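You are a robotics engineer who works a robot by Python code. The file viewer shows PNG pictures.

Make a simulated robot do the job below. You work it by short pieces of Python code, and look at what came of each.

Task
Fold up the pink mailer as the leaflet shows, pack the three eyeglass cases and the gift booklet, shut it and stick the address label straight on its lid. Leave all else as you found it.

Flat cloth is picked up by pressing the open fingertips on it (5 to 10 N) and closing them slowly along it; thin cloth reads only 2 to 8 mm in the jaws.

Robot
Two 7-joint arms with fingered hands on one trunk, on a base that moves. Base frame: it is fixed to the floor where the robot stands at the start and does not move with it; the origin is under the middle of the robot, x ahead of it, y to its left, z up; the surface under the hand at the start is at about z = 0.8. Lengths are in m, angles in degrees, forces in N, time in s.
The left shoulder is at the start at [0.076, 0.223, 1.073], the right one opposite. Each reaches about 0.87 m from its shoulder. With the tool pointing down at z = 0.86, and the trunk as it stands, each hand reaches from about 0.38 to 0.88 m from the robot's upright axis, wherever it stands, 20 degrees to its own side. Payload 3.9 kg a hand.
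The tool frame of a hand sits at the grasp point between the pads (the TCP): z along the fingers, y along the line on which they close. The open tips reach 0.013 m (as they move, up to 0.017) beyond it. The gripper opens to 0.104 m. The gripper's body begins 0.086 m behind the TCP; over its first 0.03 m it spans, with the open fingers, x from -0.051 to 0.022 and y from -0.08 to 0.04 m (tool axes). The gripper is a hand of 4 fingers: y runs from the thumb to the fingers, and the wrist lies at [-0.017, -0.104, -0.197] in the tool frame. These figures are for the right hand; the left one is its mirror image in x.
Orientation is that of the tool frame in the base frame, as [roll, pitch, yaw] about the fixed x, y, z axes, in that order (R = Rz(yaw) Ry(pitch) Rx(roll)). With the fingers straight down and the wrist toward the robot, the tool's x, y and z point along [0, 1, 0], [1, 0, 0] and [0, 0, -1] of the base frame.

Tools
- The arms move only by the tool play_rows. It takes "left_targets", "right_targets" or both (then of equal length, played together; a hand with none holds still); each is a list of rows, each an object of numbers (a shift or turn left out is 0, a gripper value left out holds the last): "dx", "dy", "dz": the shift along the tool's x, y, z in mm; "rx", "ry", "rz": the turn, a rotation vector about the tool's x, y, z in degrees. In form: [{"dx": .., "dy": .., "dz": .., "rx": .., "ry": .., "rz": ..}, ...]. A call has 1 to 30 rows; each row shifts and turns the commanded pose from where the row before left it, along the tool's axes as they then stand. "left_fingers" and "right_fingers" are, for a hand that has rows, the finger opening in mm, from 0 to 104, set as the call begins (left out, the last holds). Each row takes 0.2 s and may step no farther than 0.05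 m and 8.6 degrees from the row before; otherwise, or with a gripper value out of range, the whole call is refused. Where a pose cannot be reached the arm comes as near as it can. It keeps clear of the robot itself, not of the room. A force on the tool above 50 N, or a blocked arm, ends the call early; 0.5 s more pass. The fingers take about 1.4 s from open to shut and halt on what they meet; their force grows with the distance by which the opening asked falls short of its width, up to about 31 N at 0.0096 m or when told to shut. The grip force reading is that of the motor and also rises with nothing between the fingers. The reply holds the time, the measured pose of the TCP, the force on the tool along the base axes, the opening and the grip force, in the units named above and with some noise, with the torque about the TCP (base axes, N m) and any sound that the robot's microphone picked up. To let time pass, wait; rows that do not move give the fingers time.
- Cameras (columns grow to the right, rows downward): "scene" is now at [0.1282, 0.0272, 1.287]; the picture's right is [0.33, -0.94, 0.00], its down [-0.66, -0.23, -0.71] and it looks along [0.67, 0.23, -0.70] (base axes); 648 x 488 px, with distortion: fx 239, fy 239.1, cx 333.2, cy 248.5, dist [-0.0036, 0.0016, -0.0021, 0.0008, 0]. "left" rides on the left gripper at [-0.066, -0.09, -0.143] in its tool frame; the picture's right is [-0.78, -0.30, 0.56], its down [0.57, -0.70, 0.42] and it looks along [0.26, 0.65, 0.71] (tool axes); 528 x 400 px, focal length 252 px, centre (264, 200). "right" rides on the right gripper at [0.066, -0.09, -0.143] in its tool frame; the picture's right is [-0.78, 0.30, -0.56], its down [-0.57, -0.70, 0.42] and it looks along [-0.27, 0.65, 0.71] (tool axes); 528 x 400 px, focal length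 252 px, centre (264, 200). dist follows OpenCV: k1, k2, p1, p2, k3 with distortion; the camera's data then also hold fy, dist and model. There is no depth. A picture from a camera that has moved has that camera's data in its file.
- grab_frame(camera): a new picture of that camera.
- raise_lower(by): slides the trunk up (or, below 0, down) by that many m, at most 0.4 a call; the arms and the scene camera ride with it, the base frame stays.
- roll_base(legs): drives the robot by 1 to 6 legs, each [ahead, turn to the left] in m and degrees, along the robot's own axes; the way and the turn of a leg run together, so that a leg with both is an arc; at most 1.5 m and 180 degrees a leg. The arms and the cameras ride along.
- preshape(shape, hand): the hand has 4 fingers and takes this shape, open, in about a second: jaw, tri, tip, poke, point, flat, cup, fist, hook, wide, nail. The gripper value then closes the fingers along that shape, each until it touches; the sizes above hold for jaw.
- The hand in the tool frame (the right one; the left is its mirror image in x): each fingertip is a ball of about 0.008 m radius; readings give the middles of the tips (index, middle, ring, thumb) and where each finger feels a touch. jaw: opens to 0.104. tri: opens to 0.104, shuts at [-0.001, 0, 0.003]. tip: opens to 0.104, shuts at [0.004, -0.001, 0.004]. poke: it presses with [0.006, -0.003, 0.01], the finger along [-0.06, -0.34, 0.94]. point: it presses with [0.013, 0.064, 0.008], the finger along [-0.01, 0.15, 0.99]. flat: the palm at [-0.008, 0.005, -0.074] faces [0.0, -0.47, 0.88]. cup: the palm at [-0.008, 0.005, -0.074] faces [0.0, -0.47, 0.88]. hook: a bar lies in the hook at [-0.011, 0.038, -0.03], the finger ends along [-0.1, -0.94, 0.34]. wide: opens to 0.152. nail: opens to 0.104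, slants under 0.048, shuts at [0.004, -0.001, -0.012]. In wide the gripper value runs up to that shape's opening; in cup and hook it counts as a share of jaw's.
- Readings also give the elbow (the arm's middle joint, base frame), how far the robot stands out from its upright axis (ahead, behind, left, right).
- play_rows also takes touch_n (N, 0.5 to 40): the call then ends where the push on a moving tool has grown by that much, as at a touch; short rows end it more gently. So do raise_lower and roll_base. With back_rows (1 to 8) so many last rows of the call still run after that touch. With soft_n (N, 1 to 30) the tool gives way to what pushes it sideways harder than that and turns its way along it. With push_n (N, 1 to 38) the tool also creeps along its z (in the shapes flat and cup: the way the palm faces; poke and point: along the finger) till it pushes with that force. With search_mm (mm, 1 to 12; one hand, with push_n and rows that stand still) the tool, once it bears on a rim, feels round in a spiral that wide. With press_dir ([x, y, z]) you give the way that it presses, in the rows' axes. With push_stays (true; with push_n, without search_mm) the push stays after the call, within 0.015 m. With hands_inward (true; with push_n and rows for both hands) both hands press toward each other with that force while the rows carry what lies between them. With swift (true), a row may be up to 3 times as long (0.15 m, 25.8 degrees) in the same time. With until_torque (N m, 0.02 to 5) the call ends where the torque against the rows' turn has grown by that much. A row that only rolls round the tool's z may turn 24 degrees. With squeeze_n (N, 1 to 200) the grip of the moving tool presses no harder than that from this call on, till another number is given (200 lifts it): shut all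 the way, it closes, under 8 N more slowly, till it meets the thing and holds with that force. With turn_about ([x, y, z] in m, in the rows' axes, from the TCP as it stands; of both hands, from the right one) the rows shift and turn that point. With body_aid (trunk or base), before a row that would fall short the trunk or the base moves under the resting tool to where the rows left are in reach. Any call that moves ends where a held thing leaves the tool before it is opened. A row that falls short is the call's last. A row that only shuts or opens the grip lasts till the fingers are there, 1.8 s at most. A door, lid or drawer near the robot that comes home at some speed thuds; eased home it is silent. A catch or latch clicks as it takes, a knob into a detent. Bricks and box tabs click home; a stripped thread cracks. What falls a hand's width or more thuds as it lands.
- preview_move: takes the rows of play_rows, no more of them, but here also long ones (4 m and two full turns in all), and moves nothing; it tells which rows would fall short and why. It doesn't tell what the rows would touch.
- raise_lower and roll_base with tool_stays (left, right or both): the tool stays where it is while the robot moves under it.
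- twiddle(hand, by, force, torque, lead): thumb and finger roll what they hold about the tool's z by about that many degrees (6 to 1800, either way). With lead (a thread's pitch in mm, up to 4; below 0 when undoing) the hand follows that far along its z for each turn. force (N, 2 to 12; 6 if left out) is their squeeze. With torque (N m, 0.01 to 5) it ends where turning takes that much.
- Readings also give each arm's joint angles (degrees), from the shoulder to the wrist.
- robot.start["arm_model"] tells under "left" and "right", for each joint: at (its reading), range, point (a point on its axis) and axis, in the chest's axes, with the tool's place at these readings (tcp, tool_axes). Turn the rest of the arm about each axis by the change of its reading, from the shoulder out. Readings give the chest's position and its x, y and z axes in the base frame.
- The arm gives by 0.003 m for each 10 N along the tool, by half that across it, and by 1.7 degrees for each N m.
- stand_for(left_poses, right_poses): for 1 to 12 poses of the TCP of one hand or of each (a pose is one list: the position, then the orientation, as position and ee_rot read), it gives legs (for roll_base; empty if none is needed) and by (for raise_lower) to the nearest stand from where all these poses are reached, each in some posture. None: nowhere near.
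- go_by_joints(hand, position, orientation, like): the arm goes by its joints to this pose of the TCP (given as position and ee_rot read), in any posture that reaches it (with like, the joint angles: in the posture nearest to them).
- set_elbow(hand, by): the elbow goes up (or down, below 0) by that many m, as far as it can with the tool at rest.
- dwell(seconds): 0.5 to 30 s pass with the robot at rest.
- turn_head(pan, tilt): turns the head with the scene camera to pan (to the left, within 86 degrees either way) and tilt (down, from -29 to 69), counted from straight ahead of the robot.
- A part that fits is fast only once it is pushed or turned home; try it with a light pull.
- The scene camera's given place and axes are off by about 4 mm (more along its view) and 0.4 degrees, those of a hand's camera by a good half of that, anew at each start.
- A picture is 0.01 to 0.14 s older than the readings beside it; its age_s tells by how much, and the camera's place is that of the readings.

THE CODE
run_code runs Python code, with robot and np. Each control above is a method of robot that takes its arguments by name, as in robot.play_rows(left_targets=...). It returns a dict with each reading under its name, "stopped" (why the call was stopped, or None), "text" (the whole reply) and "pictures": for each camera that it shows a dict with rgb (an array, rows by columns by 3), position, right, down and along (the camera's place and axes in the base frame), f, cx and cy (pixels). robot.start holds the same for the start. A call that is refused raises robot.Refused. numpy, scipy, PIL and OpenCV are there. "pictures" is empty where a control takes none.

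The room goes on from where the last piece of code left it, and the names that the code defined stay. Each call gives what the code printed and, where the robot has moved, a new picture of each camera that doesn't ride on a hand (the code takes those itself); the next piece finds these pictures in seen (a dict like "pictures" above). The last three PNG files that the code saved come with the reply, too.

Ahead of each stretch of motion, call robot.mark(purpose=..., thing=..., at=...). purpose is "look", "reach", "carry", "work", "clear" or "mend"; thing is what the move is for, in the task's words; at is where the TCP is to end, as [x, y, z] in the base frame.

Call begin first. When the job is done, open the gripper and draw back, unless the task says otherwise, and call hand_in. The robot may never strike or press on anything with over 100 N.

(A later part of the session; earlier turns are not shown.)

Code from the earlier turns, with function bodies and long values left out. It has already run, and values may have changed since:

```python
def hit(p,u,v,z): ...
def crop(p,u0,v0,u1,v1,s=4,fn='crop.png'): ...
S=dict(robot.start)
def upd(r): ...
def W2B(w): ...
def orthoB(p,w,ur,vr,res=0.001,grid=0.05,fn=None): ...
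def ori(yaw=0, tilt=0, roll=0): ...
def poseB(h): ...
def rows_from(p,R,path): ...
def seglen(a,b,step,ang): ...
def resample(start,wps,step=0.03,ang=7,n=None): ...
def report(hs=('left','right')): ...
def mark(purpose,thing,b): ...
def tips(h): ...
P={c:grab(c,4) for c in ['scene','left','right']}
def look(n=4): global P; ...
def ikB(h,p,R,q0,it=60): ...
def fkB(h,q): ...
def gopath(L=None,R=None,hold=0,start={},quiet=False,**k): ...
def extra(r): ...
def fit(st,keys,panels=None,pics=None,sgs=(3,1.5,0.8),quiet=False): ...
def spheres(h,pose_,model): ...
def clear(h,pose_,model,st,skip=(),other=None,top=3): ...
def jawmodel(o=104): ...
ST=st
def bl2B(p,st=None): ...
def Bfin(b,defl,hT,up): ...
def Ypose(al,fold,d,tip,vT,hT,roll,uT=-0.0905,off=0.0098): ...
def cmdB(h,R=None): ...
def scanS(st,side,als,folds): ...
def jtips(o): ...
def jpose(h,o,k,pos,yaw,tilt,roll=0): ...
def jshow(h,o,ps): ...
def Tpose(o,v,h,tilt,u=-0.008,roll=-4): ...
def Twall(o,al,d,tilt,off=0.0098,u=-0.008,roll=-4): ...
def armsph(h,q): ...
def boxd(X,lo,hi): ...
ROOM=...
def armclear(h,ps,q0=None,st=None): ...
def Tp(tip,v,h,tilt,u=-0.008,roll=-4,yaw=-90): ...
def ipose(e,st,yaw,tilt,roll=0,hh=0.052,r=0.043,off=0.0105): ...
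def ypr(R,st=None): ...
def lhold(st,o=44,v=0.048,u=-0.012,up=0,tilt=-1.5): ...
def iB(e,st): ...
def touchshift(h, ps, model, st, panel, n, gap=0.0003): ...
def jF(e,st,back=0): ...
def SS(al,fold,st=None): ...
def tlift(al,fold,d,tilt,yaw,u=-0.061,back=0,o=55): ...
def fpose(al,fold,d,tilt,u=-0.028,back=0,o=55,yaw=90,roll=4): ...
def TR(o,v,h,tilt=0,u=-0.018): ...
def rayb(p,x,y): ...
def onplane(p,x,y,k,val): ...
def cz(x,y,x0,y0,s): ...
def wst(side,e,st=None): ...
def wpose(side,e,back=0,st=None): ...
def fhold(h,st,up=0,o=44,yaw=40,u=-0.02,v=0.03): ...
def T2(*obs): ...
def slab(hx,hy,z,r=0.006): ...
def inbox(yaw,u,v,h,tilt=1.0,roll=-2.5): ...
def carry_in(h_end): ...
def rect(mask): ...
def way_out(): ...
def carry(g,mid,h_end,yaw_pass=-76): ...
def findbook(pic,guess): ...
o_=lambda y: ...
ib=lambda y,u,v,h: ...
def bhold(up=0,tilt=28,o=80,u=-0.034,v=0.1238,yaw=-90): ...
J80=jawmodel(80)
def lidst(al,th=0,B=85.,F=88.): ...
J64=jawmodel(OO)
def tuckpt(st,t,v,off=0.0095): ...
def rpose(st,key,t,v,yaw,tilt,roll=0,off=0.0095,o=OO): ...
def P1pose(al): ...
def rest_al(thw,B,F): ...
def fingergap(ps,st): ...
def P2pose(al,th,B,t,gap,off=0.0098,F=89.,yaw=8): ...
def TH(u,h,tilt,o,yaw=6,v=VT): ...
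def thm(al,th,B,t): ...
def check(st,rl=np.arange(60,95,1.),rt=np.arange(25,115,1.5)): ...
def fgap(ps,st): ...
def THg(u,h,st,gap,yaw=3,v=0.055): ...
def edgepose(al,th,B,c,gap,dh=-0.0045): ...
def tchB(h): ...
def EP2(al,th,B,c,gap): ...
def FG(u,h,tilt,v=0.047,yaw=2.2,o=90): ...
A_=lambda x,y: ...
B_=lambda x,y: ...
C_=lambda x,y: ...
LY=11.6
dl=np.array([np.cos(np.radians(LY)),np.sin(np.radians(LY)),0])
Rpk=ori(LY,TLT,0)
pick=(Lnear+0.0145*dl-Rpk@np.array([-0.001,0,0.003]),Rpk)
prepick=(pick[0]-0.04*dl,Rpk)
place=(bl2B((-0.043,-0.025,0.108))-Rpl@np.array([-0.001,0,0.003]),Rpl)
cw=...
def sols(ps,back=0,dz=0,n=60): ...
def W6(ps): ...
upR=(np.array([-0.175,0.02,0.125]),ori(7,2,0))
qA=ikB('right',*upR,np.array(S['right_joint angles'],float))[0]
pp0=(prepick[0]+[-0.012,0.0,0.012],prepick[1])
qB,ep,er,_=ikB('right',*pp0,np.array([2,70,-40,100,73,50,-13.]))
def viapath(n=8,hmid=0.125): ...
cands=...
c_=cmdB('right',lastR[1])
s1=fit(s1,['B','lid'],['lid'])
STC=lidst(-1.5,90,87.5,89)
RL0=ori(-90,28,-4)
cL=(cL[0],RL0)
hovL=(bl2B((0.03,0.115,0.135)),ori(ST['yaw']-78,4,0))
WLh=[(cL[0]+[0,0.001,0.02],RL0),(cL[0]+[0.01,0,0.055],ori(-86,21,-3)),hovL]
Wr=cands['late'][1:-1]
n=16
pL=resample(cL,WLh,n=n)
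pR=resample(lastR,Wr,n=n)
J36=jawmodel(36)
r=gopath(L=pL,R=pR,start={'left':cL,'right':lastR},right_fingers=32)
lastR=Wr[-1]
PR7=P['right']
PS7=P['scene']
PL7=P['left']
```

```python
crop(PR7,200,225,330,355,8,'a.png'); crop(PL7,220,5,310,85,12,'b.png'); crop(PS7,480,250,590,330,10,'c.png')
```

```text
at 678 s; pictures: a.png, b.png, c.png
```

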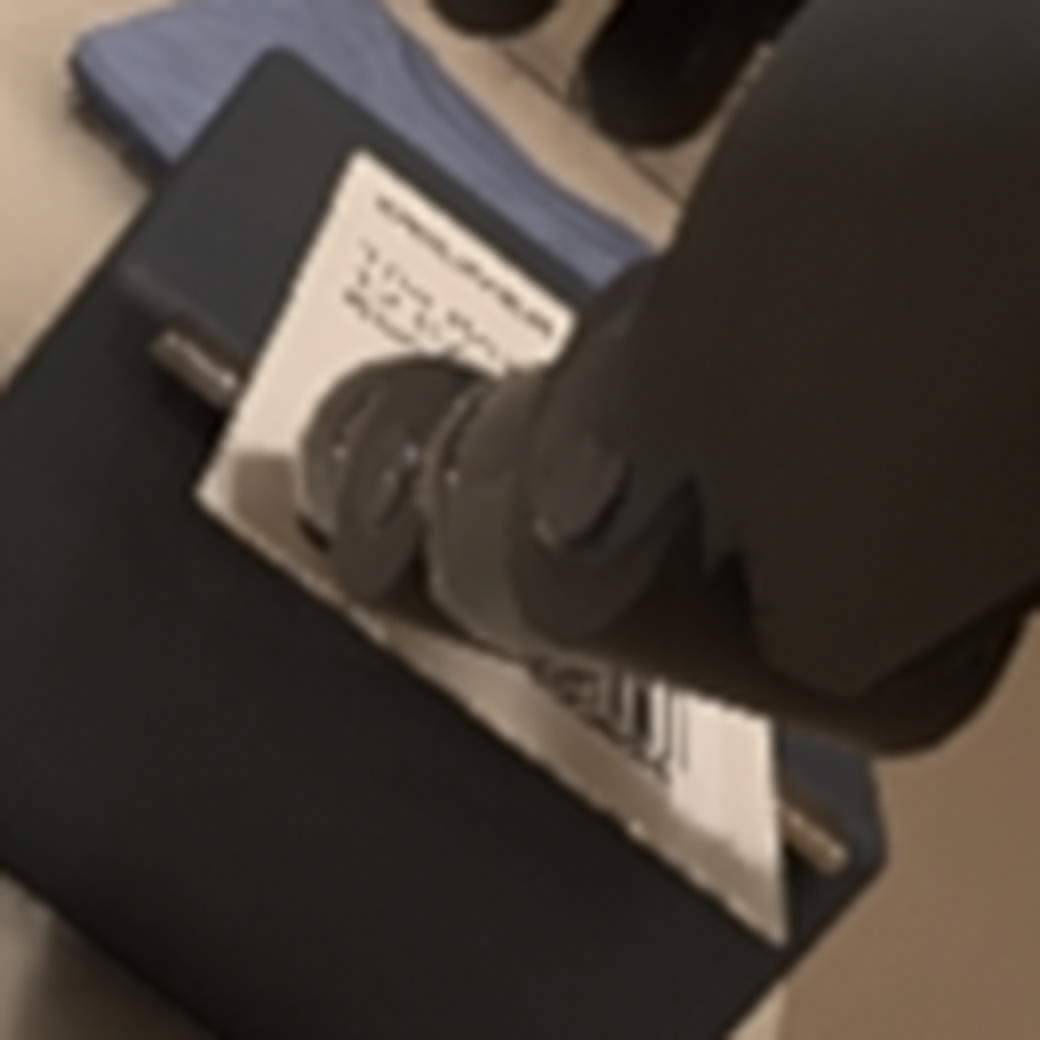

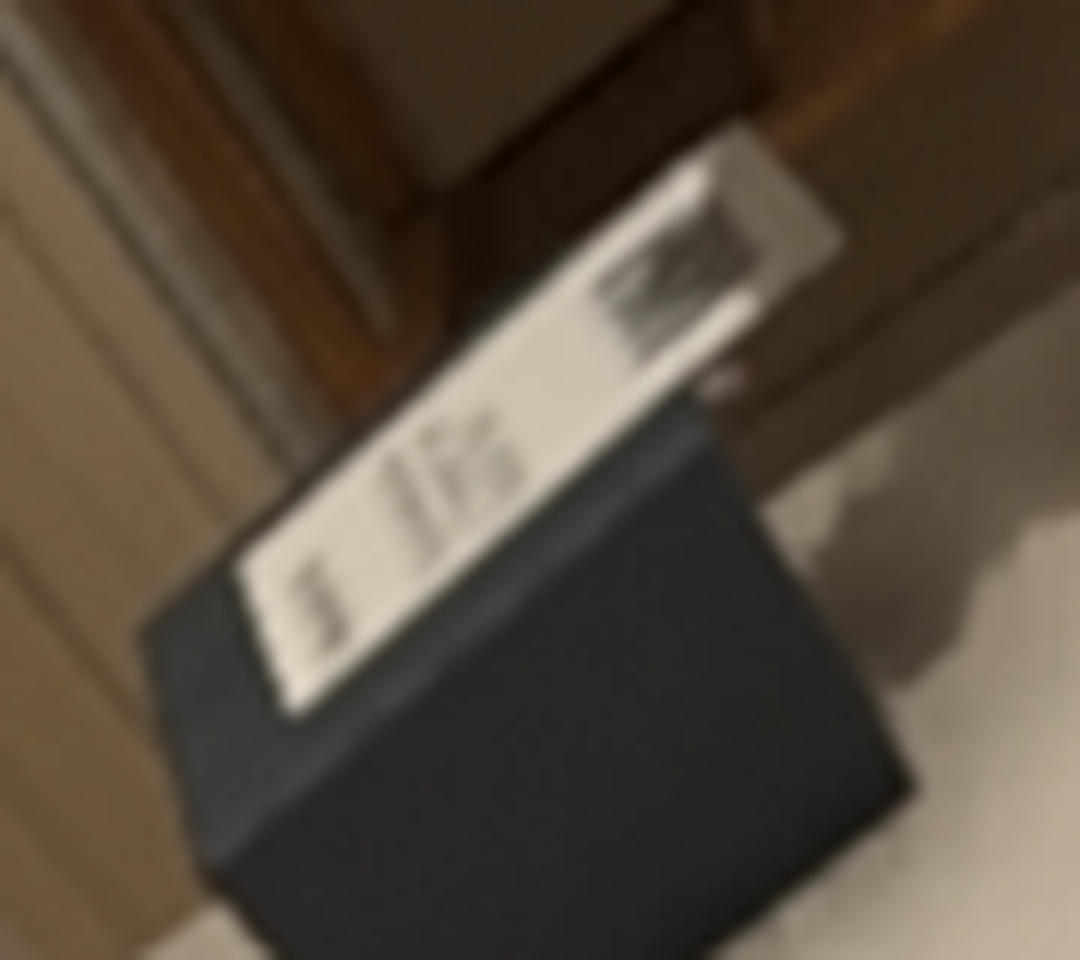

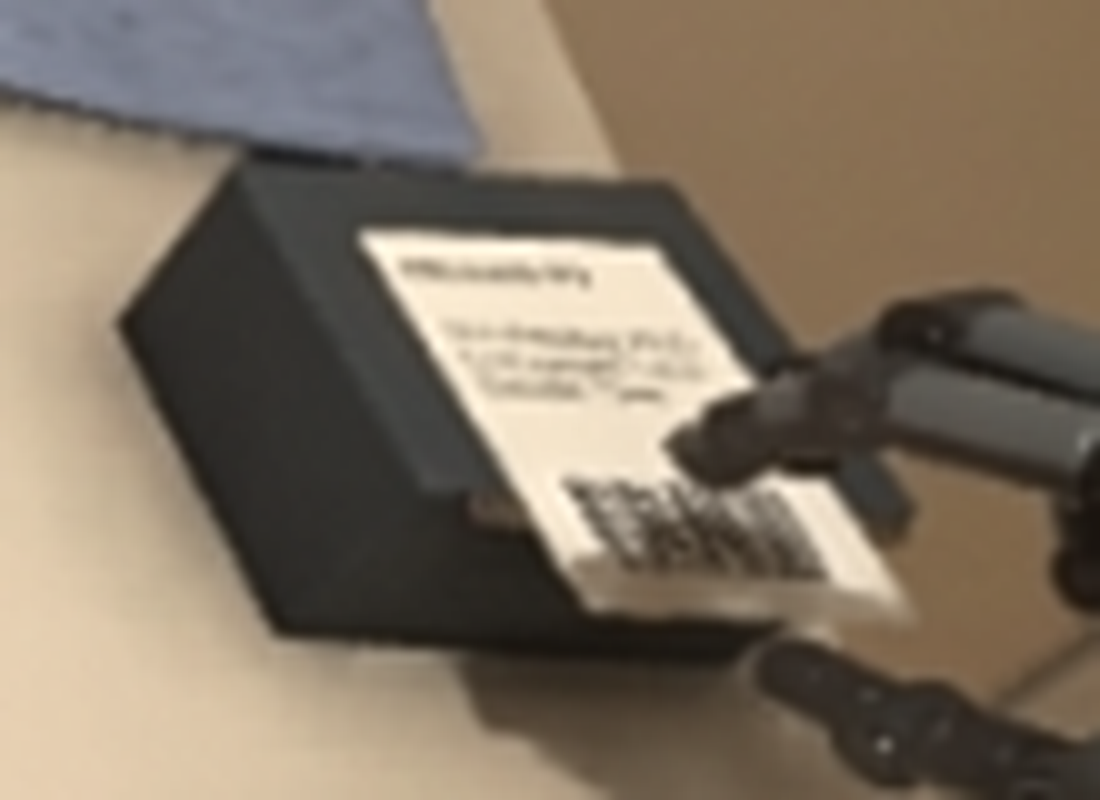

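```python
R_=lambda x,y:(PR7,*cz(x,y,200,225,8)); L_=lambda x,y:(PL7,*cz(x,y,220,5,12))
FL=T2(A_(352,217),B_(518,280),R_(360,146),L_(293,722)); FR=T2(A_(655,229),B_(728,455),L_(230,566))
NL=T2(A_(584,594),B_(390,840),R_(193,495),L_(850,240)); NR=T2(A_(925,611),R_(787,951),L_(740,117))
print('bar'); T2(R_(160,343),L_(728,380),A_(470,497))
for h_ in (0.075,0.076): print(h_,[np.round(W2B(hit(*R_(x,y),0.8+h_)),4) for x,y in ((360,146),(193,495),(787,951),(845,862),(160,343))])
orthoB(PL7,0.074,(-0.19,0.03),(-0.15,0.15),0.0003,grid=0.02,fn='a.png'); orthoB(PS7,0.074,(-0.19,0.03),(-0.15,0.15),0.0003,grid=0.02,fn='b.png')
```

```text
[ 0.0176 -0.3371  0.075 ] [[0.2, 0.3], [0.7, 0.1], [-1.2, 0.2], [-0.4, 0.0]]
[ 0.033  -0.4121  0.0764] [[-0.2, 0.2], [0.6, -0.1], [0.2, 0.0]]
[-0.0948 -0.3605  0.0735] [[0.1, 0.3], [0.7, 0.8], [-1.0, -0.4], [-0.4, 0.6]]
[-0.0801 -0.436   0.0747] [[0.7, 0.5], [-0.6, -1.3], [-0.2, 0.4]]
bar
[-0.0709 -0.3446  0.0727] [[-0.2, -1.3], [-0.1, 0.7], [0.7, 0.4]]
0.075 [array([ 0.0211, -0.3376,  0.075 ]), array([-0.0969, -0.3615,  0.075 ]), array([-0.0816, -0.4366,  0.075 ]), array([-0.056 , -0.4423,  0.075 ]), array([-0.0773, -0.3463,  0.075 ])]
0.076 [array([ 0.0181, -0.338 ,  0.076 ]), array([-0.0988, -0.3616,  0.076 ]), array([-0.0836, -0.436 ,  0.076 ]), array([-0.0582, -0.4416,  0.076 ]), array([-0.0793, -0.3466,  0.076 ])]
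at 678 s; pictures: a.png, b.png
```

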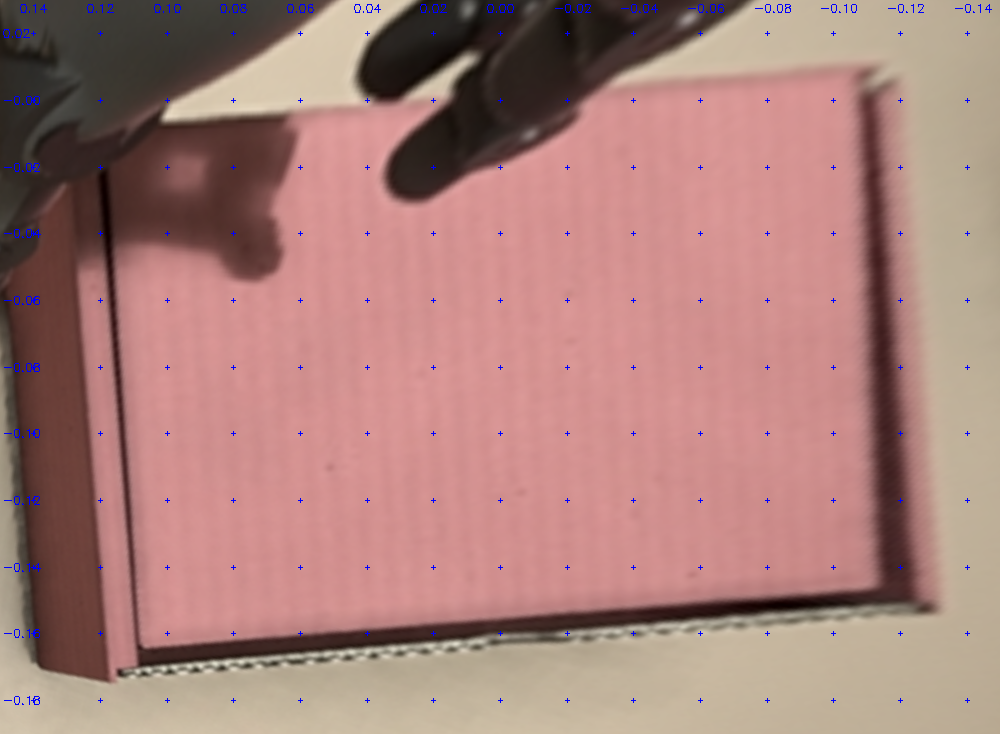

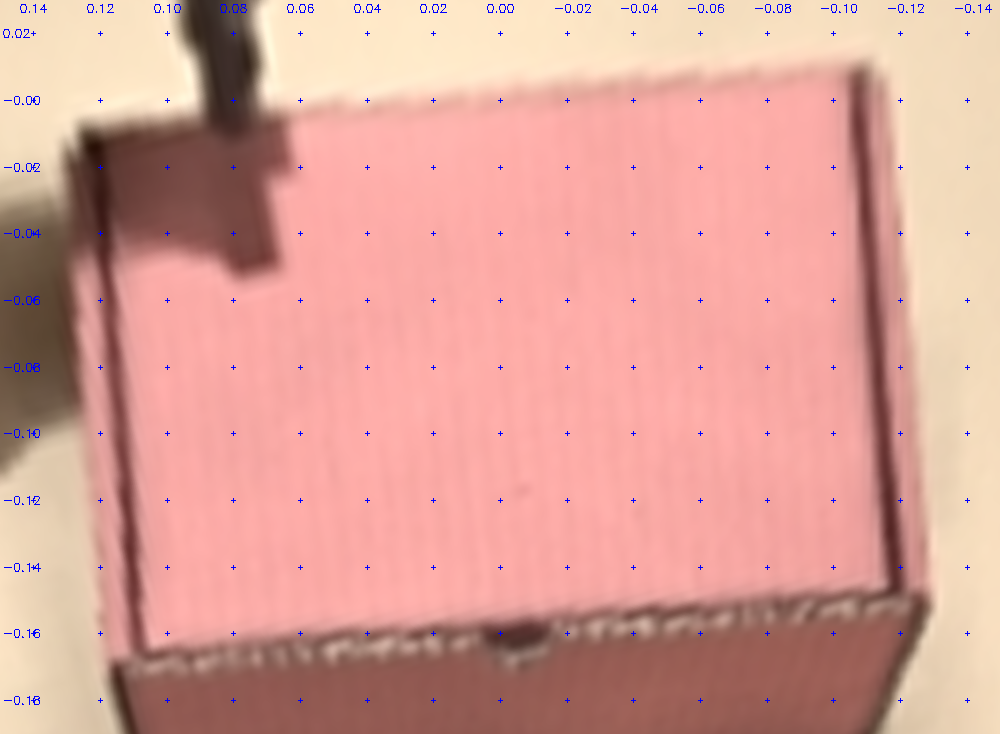

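```python
Lnear=np.array([-0.0875,-0.398,0.0752]); PC=np.array([-0.001,-0.0005,0.0035])
pick=(Lnear+0.0135*dl-Rpk@PC,Rpk)
pp0=(pick[0]-0.047*dl+[0,0,0.010],ori(13,68,0))
Wp=[pp0,(pick[0]-0.025*dl+[0,0,0.001],Rpk),(pick[0]-0.008*dl,Rpk),pick]
pth=resample(lastR,Wp[:2],0.016,5)+resample(Wp[1],Wp[2:],0.007,5)
mark('reach','address label',pick[0])
r=gopath(R=pth,start={'right':lastR}); lastR=pick
print(pick[0],np.round(tips('right'),4))
look(3); crop(P['right'],130,130,400,380,4,'c.png'); crop(P['left'],220,0,340,85,9,'b.png'); crop(P['scene'],480,250,620,350,8,'a.png')
```

```text
right B [-0.0777 -0.3949  0.0767] z [ 0.93  0.2  -0.31] F [0.1 0.3 0.6] w 0.0328 gf 0.1 q [-9, 26, 0, 87, -6, 36, 35]
[-0.07758617 -0.39494413  0.07675709] [[-0.0683 -0.3838  0.0979]
 [-0.0642 -0.4029  0.0985]
 [-0.1229 -0.4349  0.0859]
 [-0.0824 -0.3958  0.0528]]
at 681 s; pictures: scene, c.png, b.png, a.png
```

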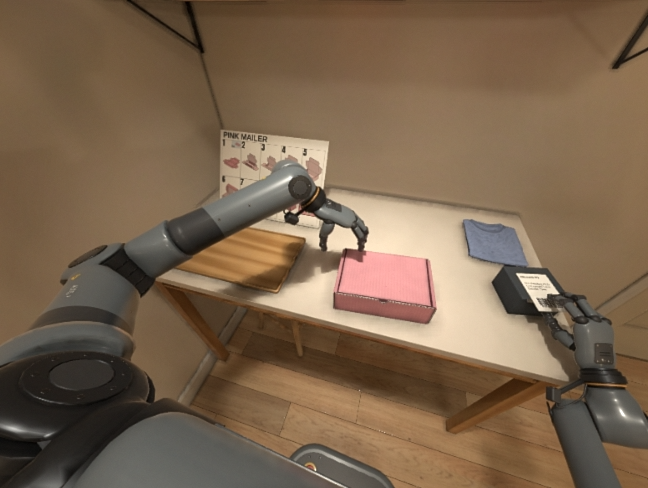

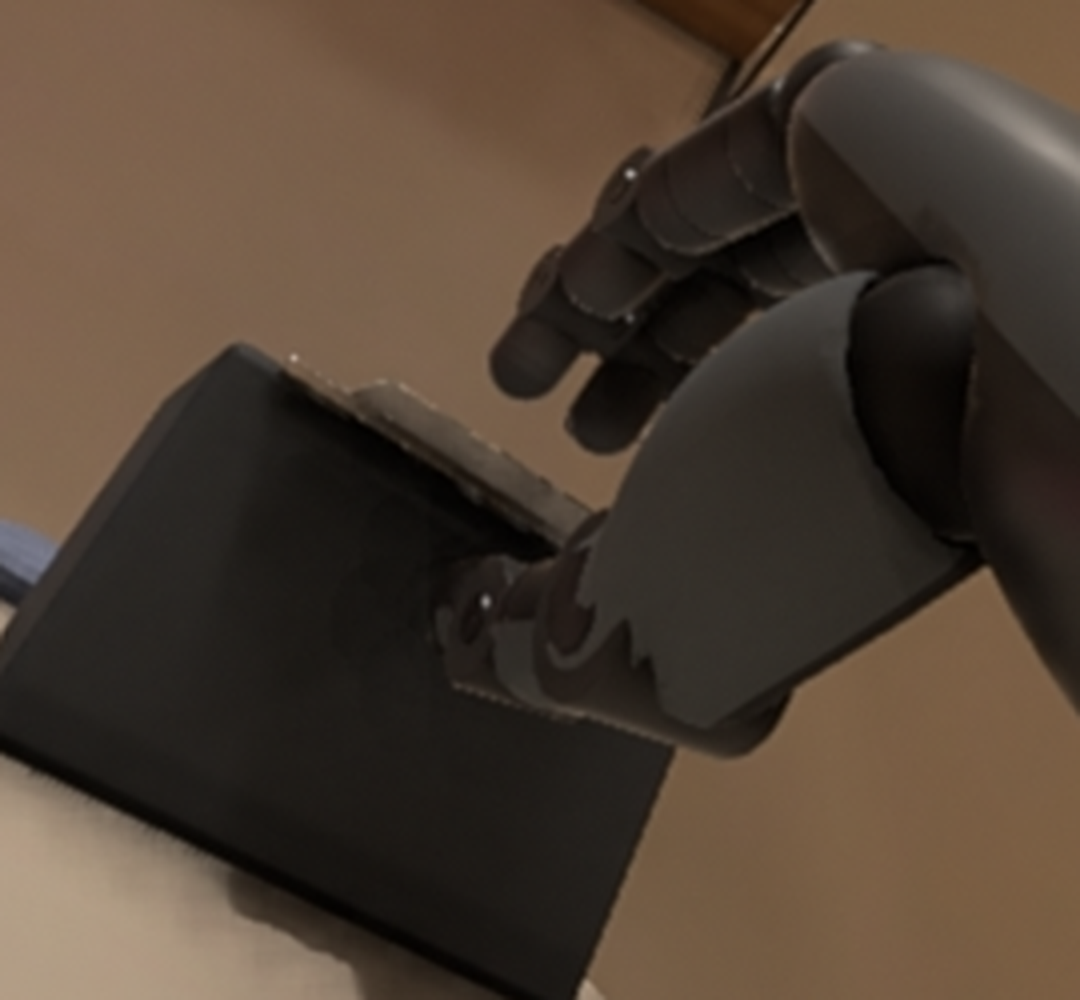

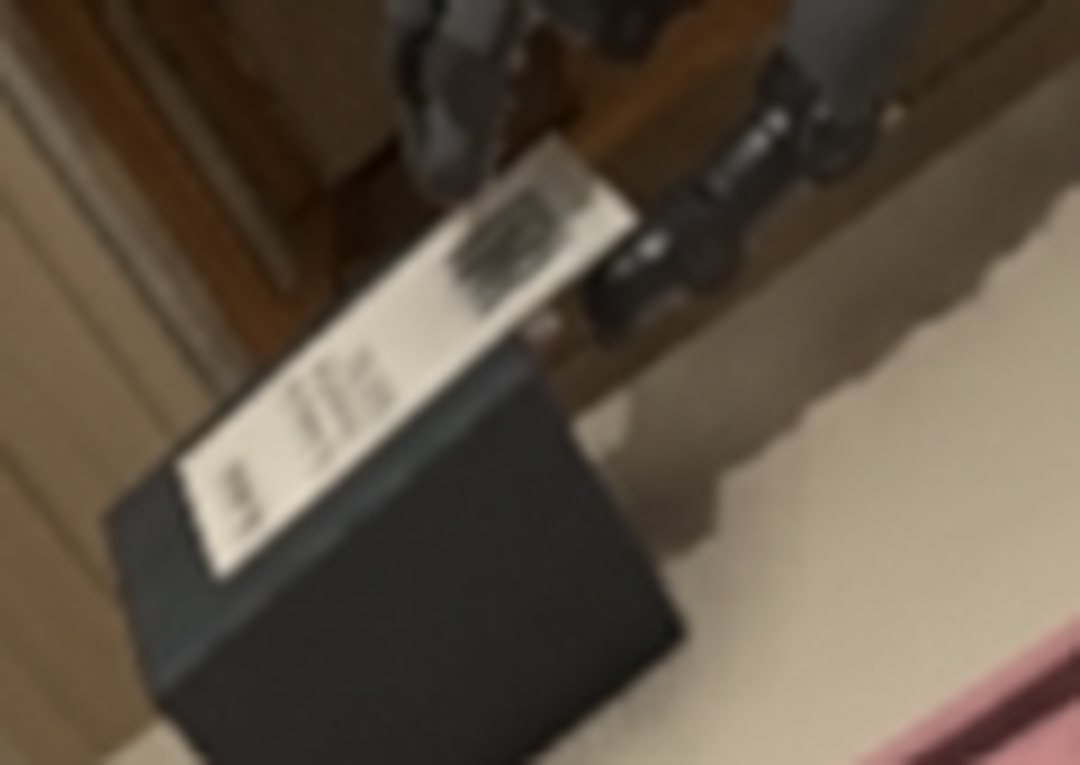

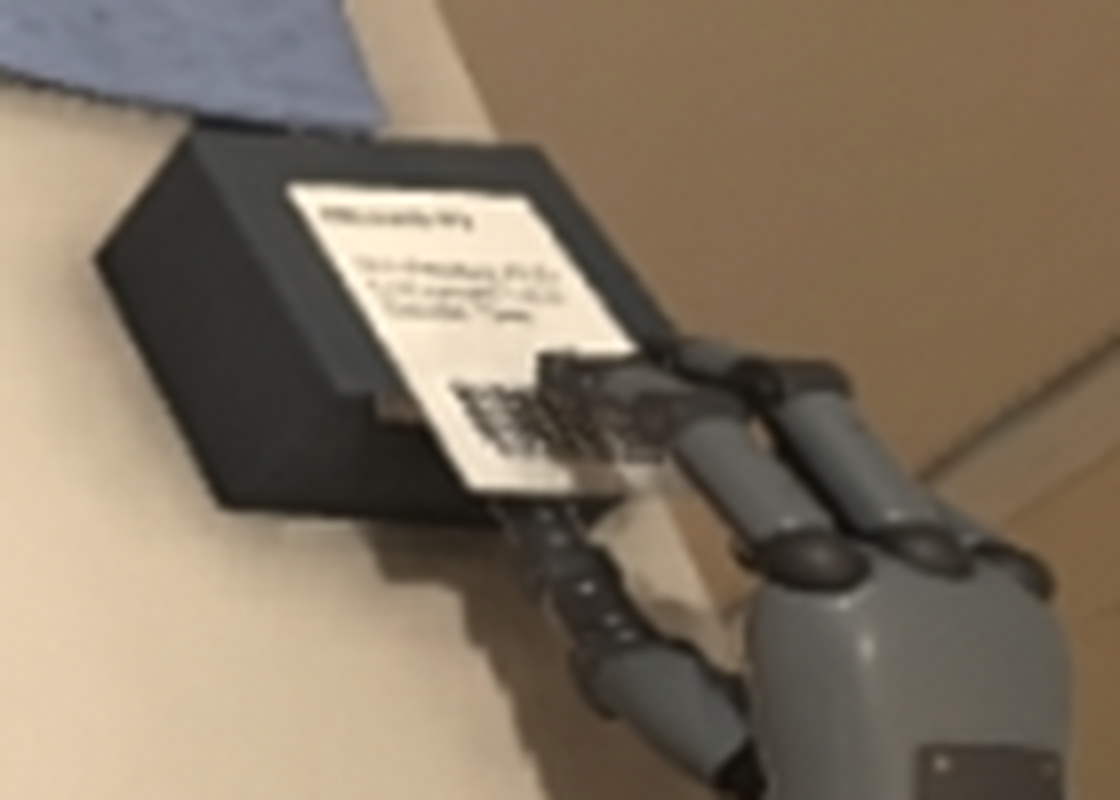

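```python
r=upd(robot.play_rows(right_targets=[{}]*3,right_fingers=0,squeeze_n=8)); print(r['stopped']); extra(r); report(['right'])
print(S['right_fingertips'],np.round(tips('right'),4))
look(3); crop(P['right'],130,130,400,380,4,'c.png'); crop(P['left'],220,0,340,85,9,'b.png'); crop(P['scene'],480,250,620,350,8,'a.png')
```

```text
None
  > left_mean force: [-0.12, -0.06, 0.19]
  > right_mean force: [-0.02, 0.08, 0.32]
  > right_touch: [[0.0065, -0.0004, 0.0052], [-0.0105, -0.0006, 0.005], -, [-0.0001, -0.0026, 0.0]]
right B [-0.0779 -0.3957  0.0771] z [ 0.93  0.2  -0.31] F [0.4 0.6 1.7] w 0.0 gf 8.6 q [-9, 26, 0, 87, -6, 36, 35]
[[0.0071, 0.0062, 0.004], [-0.0102, 0.0059, 0.0034], [-0.0301, -0.0071, -0.0585], [-0.0005, -0.0079, 0.0021]] [[-0.0738 -0.3876  0.0818]
 [-0.0709 -0.4047  0.0817]
 [-0.1283 -0.4371  0.0883]
 [-0.0782 -0.3963  0.0689]]
at 684 s; pictures: scene, c.png, b.png, a.png
```

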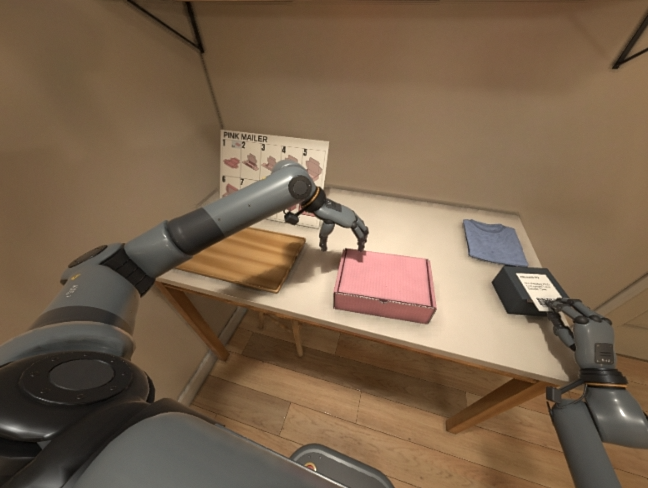

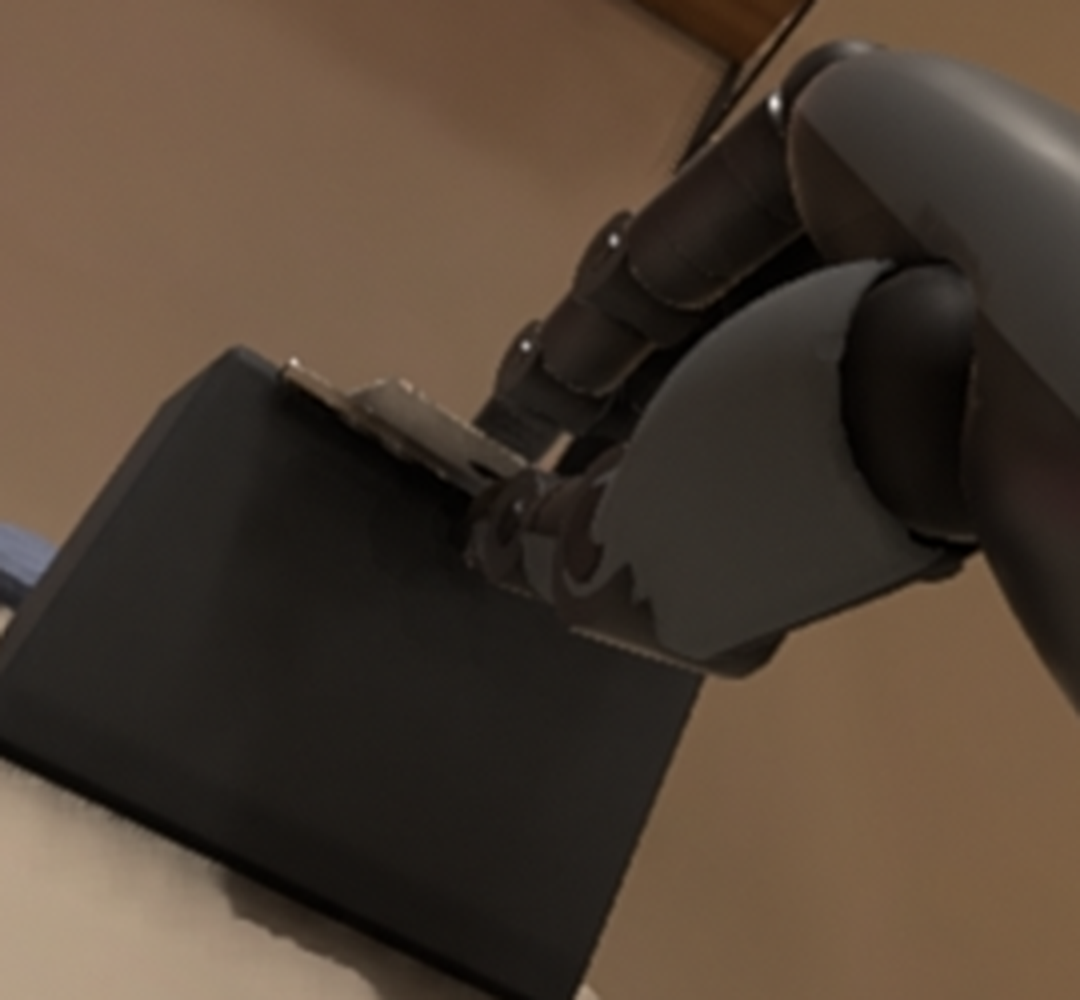

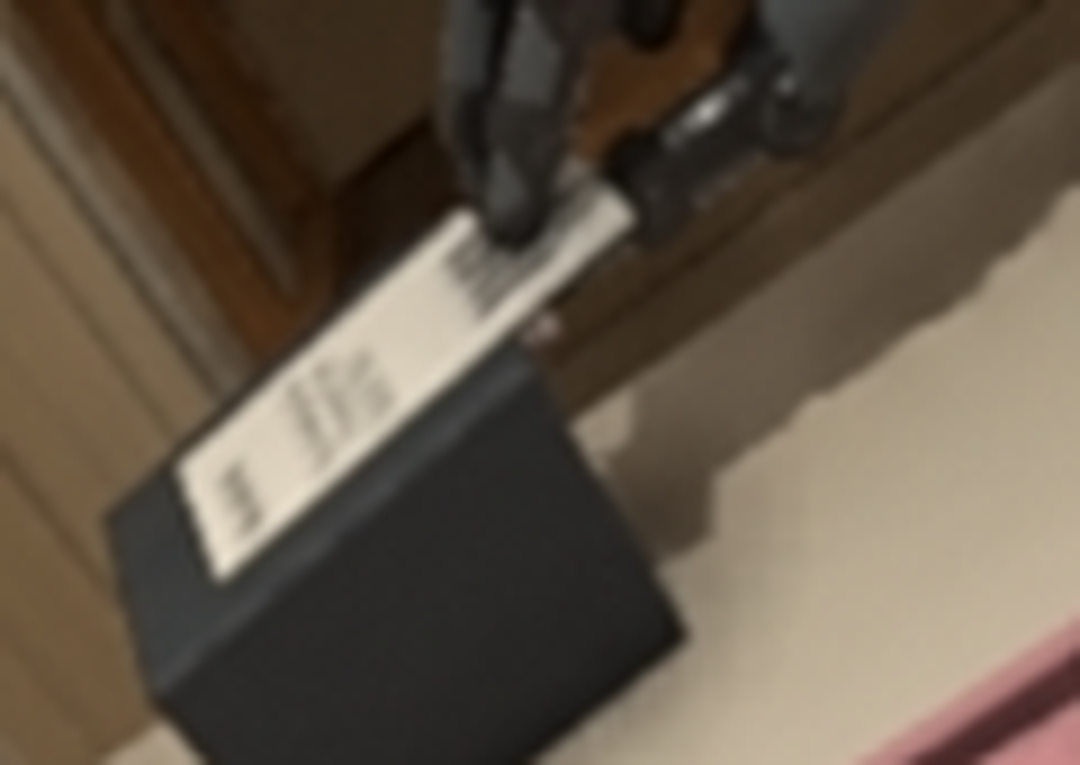

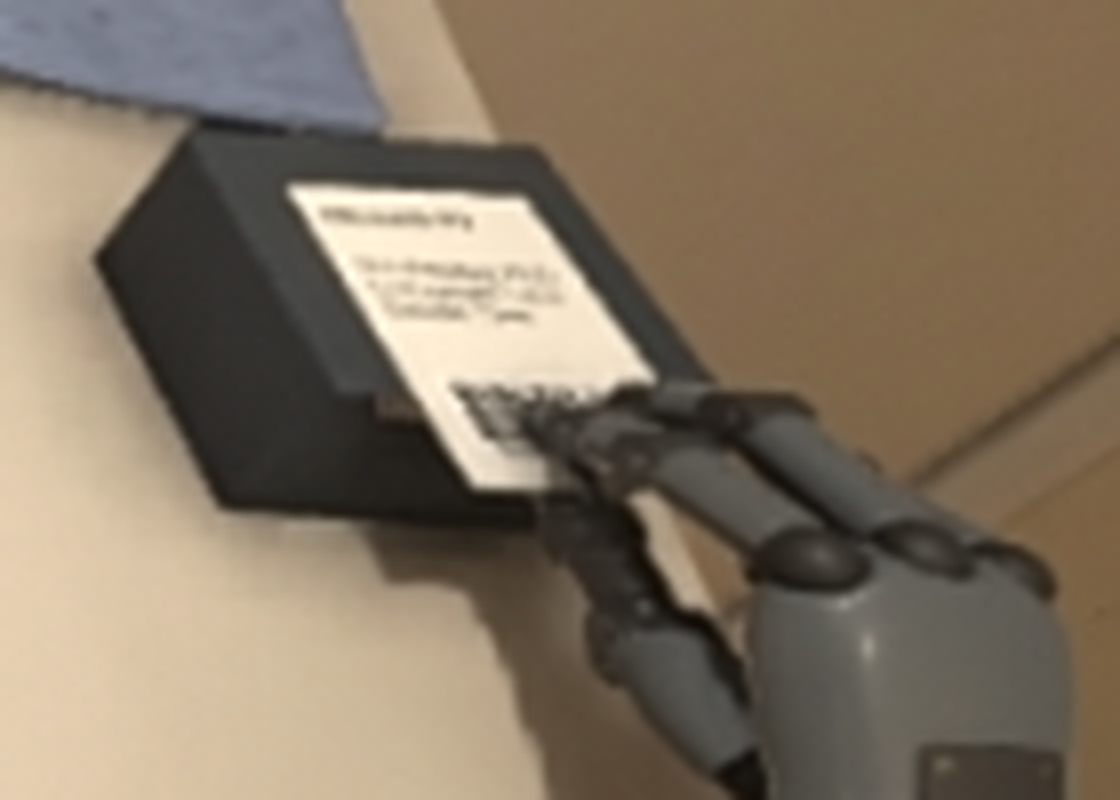

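```python
mark('work','address label',pick[0]+[0,0,0.05])
pd=[(pick[0]+[0,0,z]+dl*x,Rpk) for z,x in ((0.003,-0.0005),(0.007,-0.001),(0.012,-0.001),(0.018,-0.001))]
r=gopath(R=pd,start={'right':lastR},touch_n=6); lastR=pd[-1] if not r['stopped'] else cmdB('right',Rpk)
print(S['right_fingertips'])
look(3); crop(P['right'],130,130,400,380,4,'c.png'); crop(P['left'],220,0,340,85,9,'b.png'); crop(P['scene'],480,250,620,350,8,'a.png')
```

```text
> right_touch: [[0.0083, -0.0002, 0.003], [-0.0114, -0.0008, 0.0032], -, [0.0004, -0.0006, 0.0014]]
right B [-0.0778 -0.3949  0.0945] z [ 0.93  0.2  -0.31] F [-0.  -0.6  0.5] w 0.0 gf 7.7 q [-10, 27, 1, 91, -7, 33, 36]
[[0.0071, 0.0062, 0.004], [-0.011, 0.0052, 0.0033], [-0.0304, -0.0055, -0.0631], [-0.0001, -0.0062, 0.002]]
at 685 s; pictures: scene, c.png, b.png, a.png
```

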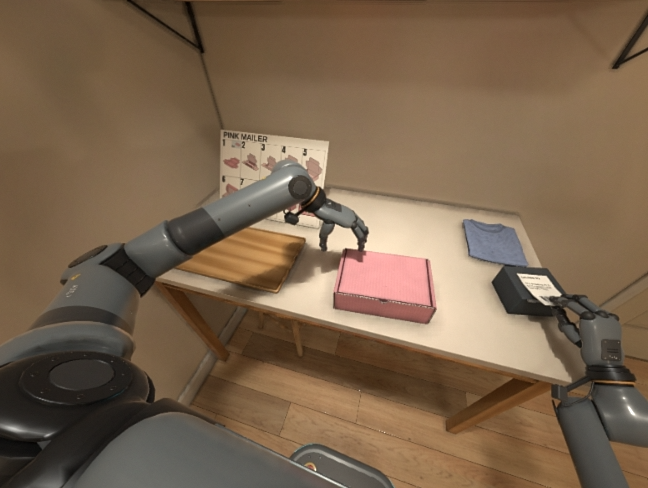

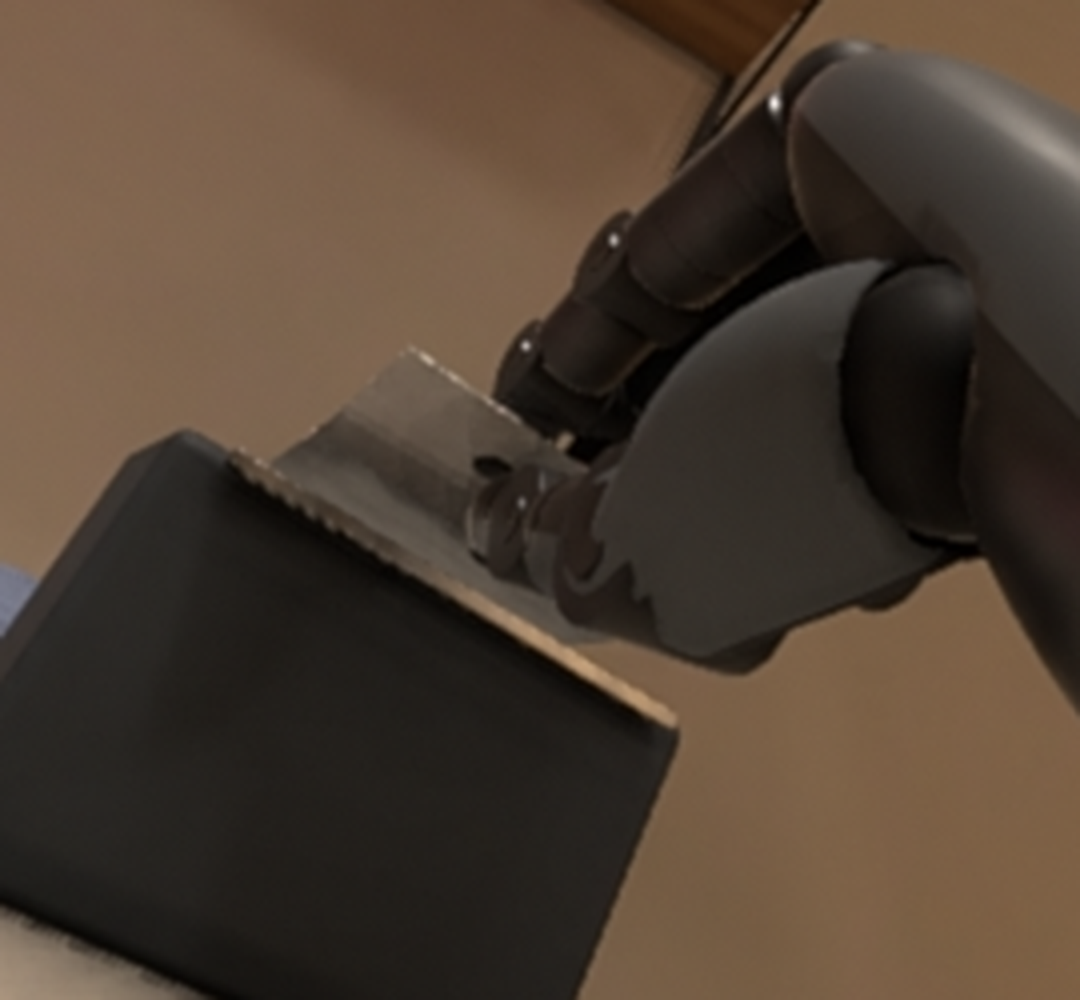

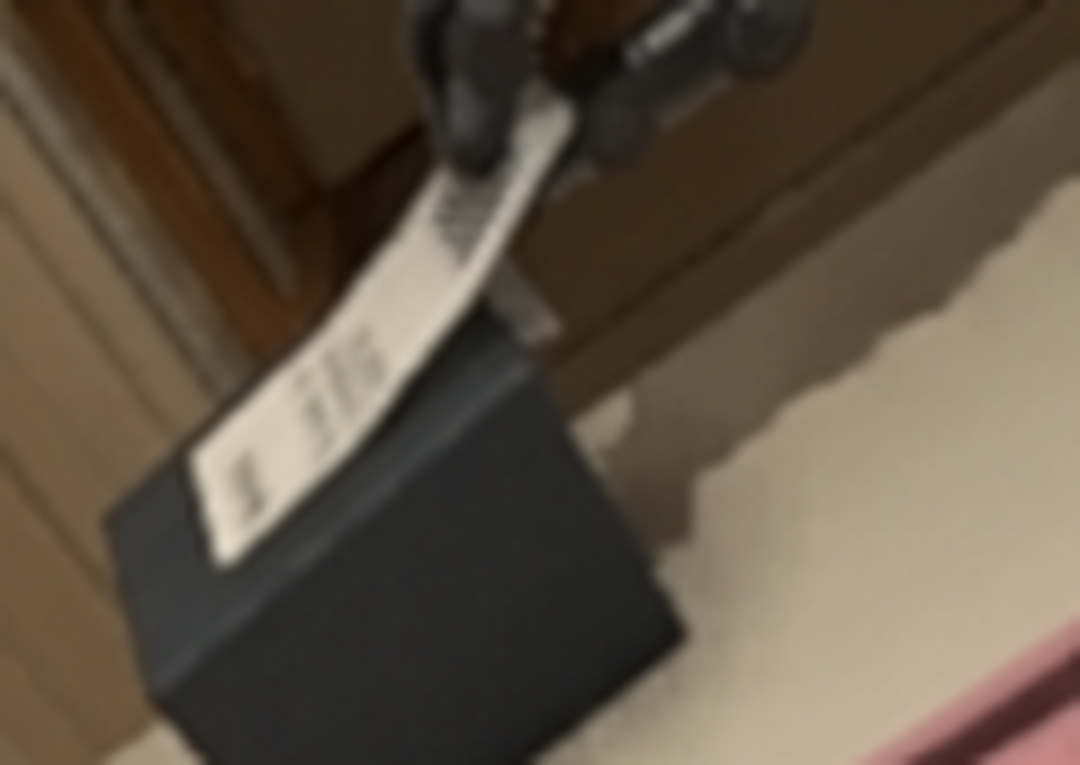

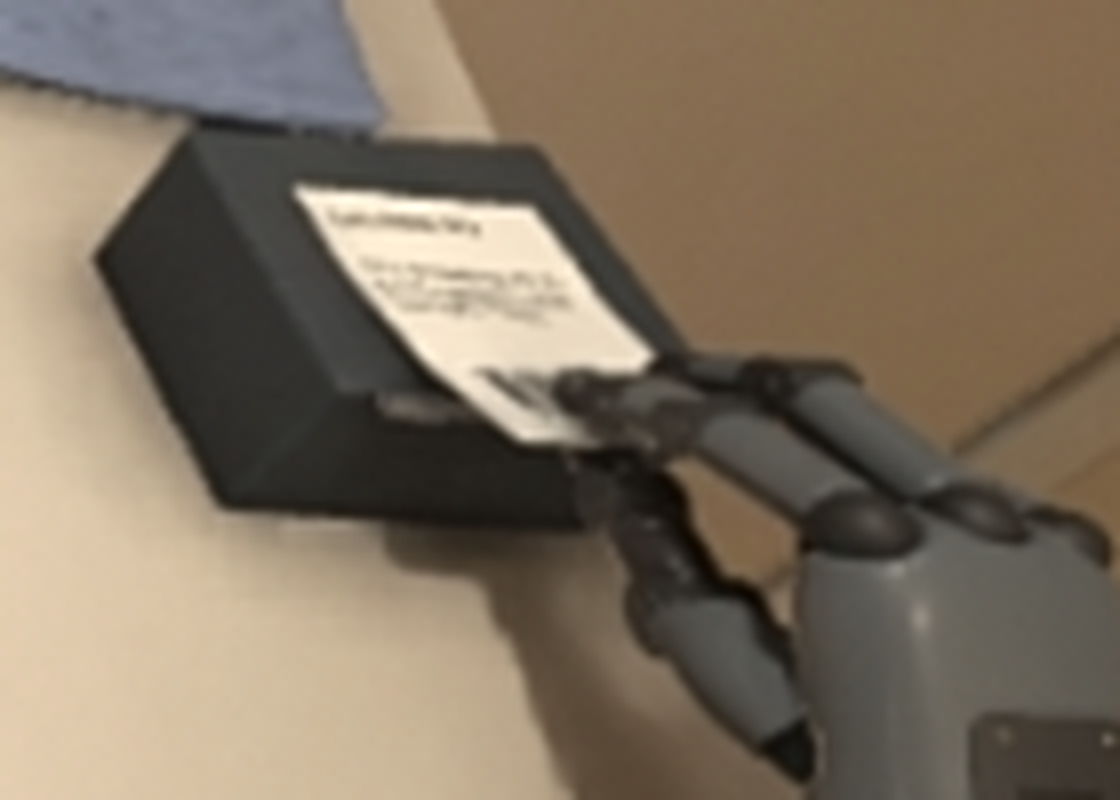

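```python
Rc=ori(LY,75,0)
pd=[(pick[0]+[0,0,z]+dl*x,R_o) for z,x,R_o in ((0.028,-0.001,Rpk),(0.042,-0.002,ori(LY,73,0)),(0.058,-0.003,ori(LY,74,0)),(0.074,-0.004,Rc),(0.085,-0.005,Rc))]
mark('carry','address label',place[0])
r=gopath(R=pd,start={'right':lastR}); lastR=pd[-1]
print(S['right_fingertips'])
look(4); crop(P['right'],100,130,400,400,3,'c.png'); crop(P['left'],200,0,340,85,7,'b.png'); crop(P['scene'],480,230,640,350,7,'a.png')
```

```text
> right_touch: [[0.0088, 0.0002, 0.0025], [-0.0113, -0.0014, 0.0031], -, [-0.0001, -0.0012, 0.0025]]
right B [-0.0815 -0.3959  0.1636] z [ 0.94  0.2  -0.26] F [ 0.2  1.1 -0.2] w 0.0 gf 7.9 q [-11, 29, 4, 100, -6, 28, 40]
[[0.0071, 0.0062, 0.004], [-0.011, 0.0052, 0.0033], [-0.0304, -0.0055, -0.0631], [-0.0001, -0.0062, 0.002]]
at 686 s; pictures: scene, c.png, b.png, a.png
```

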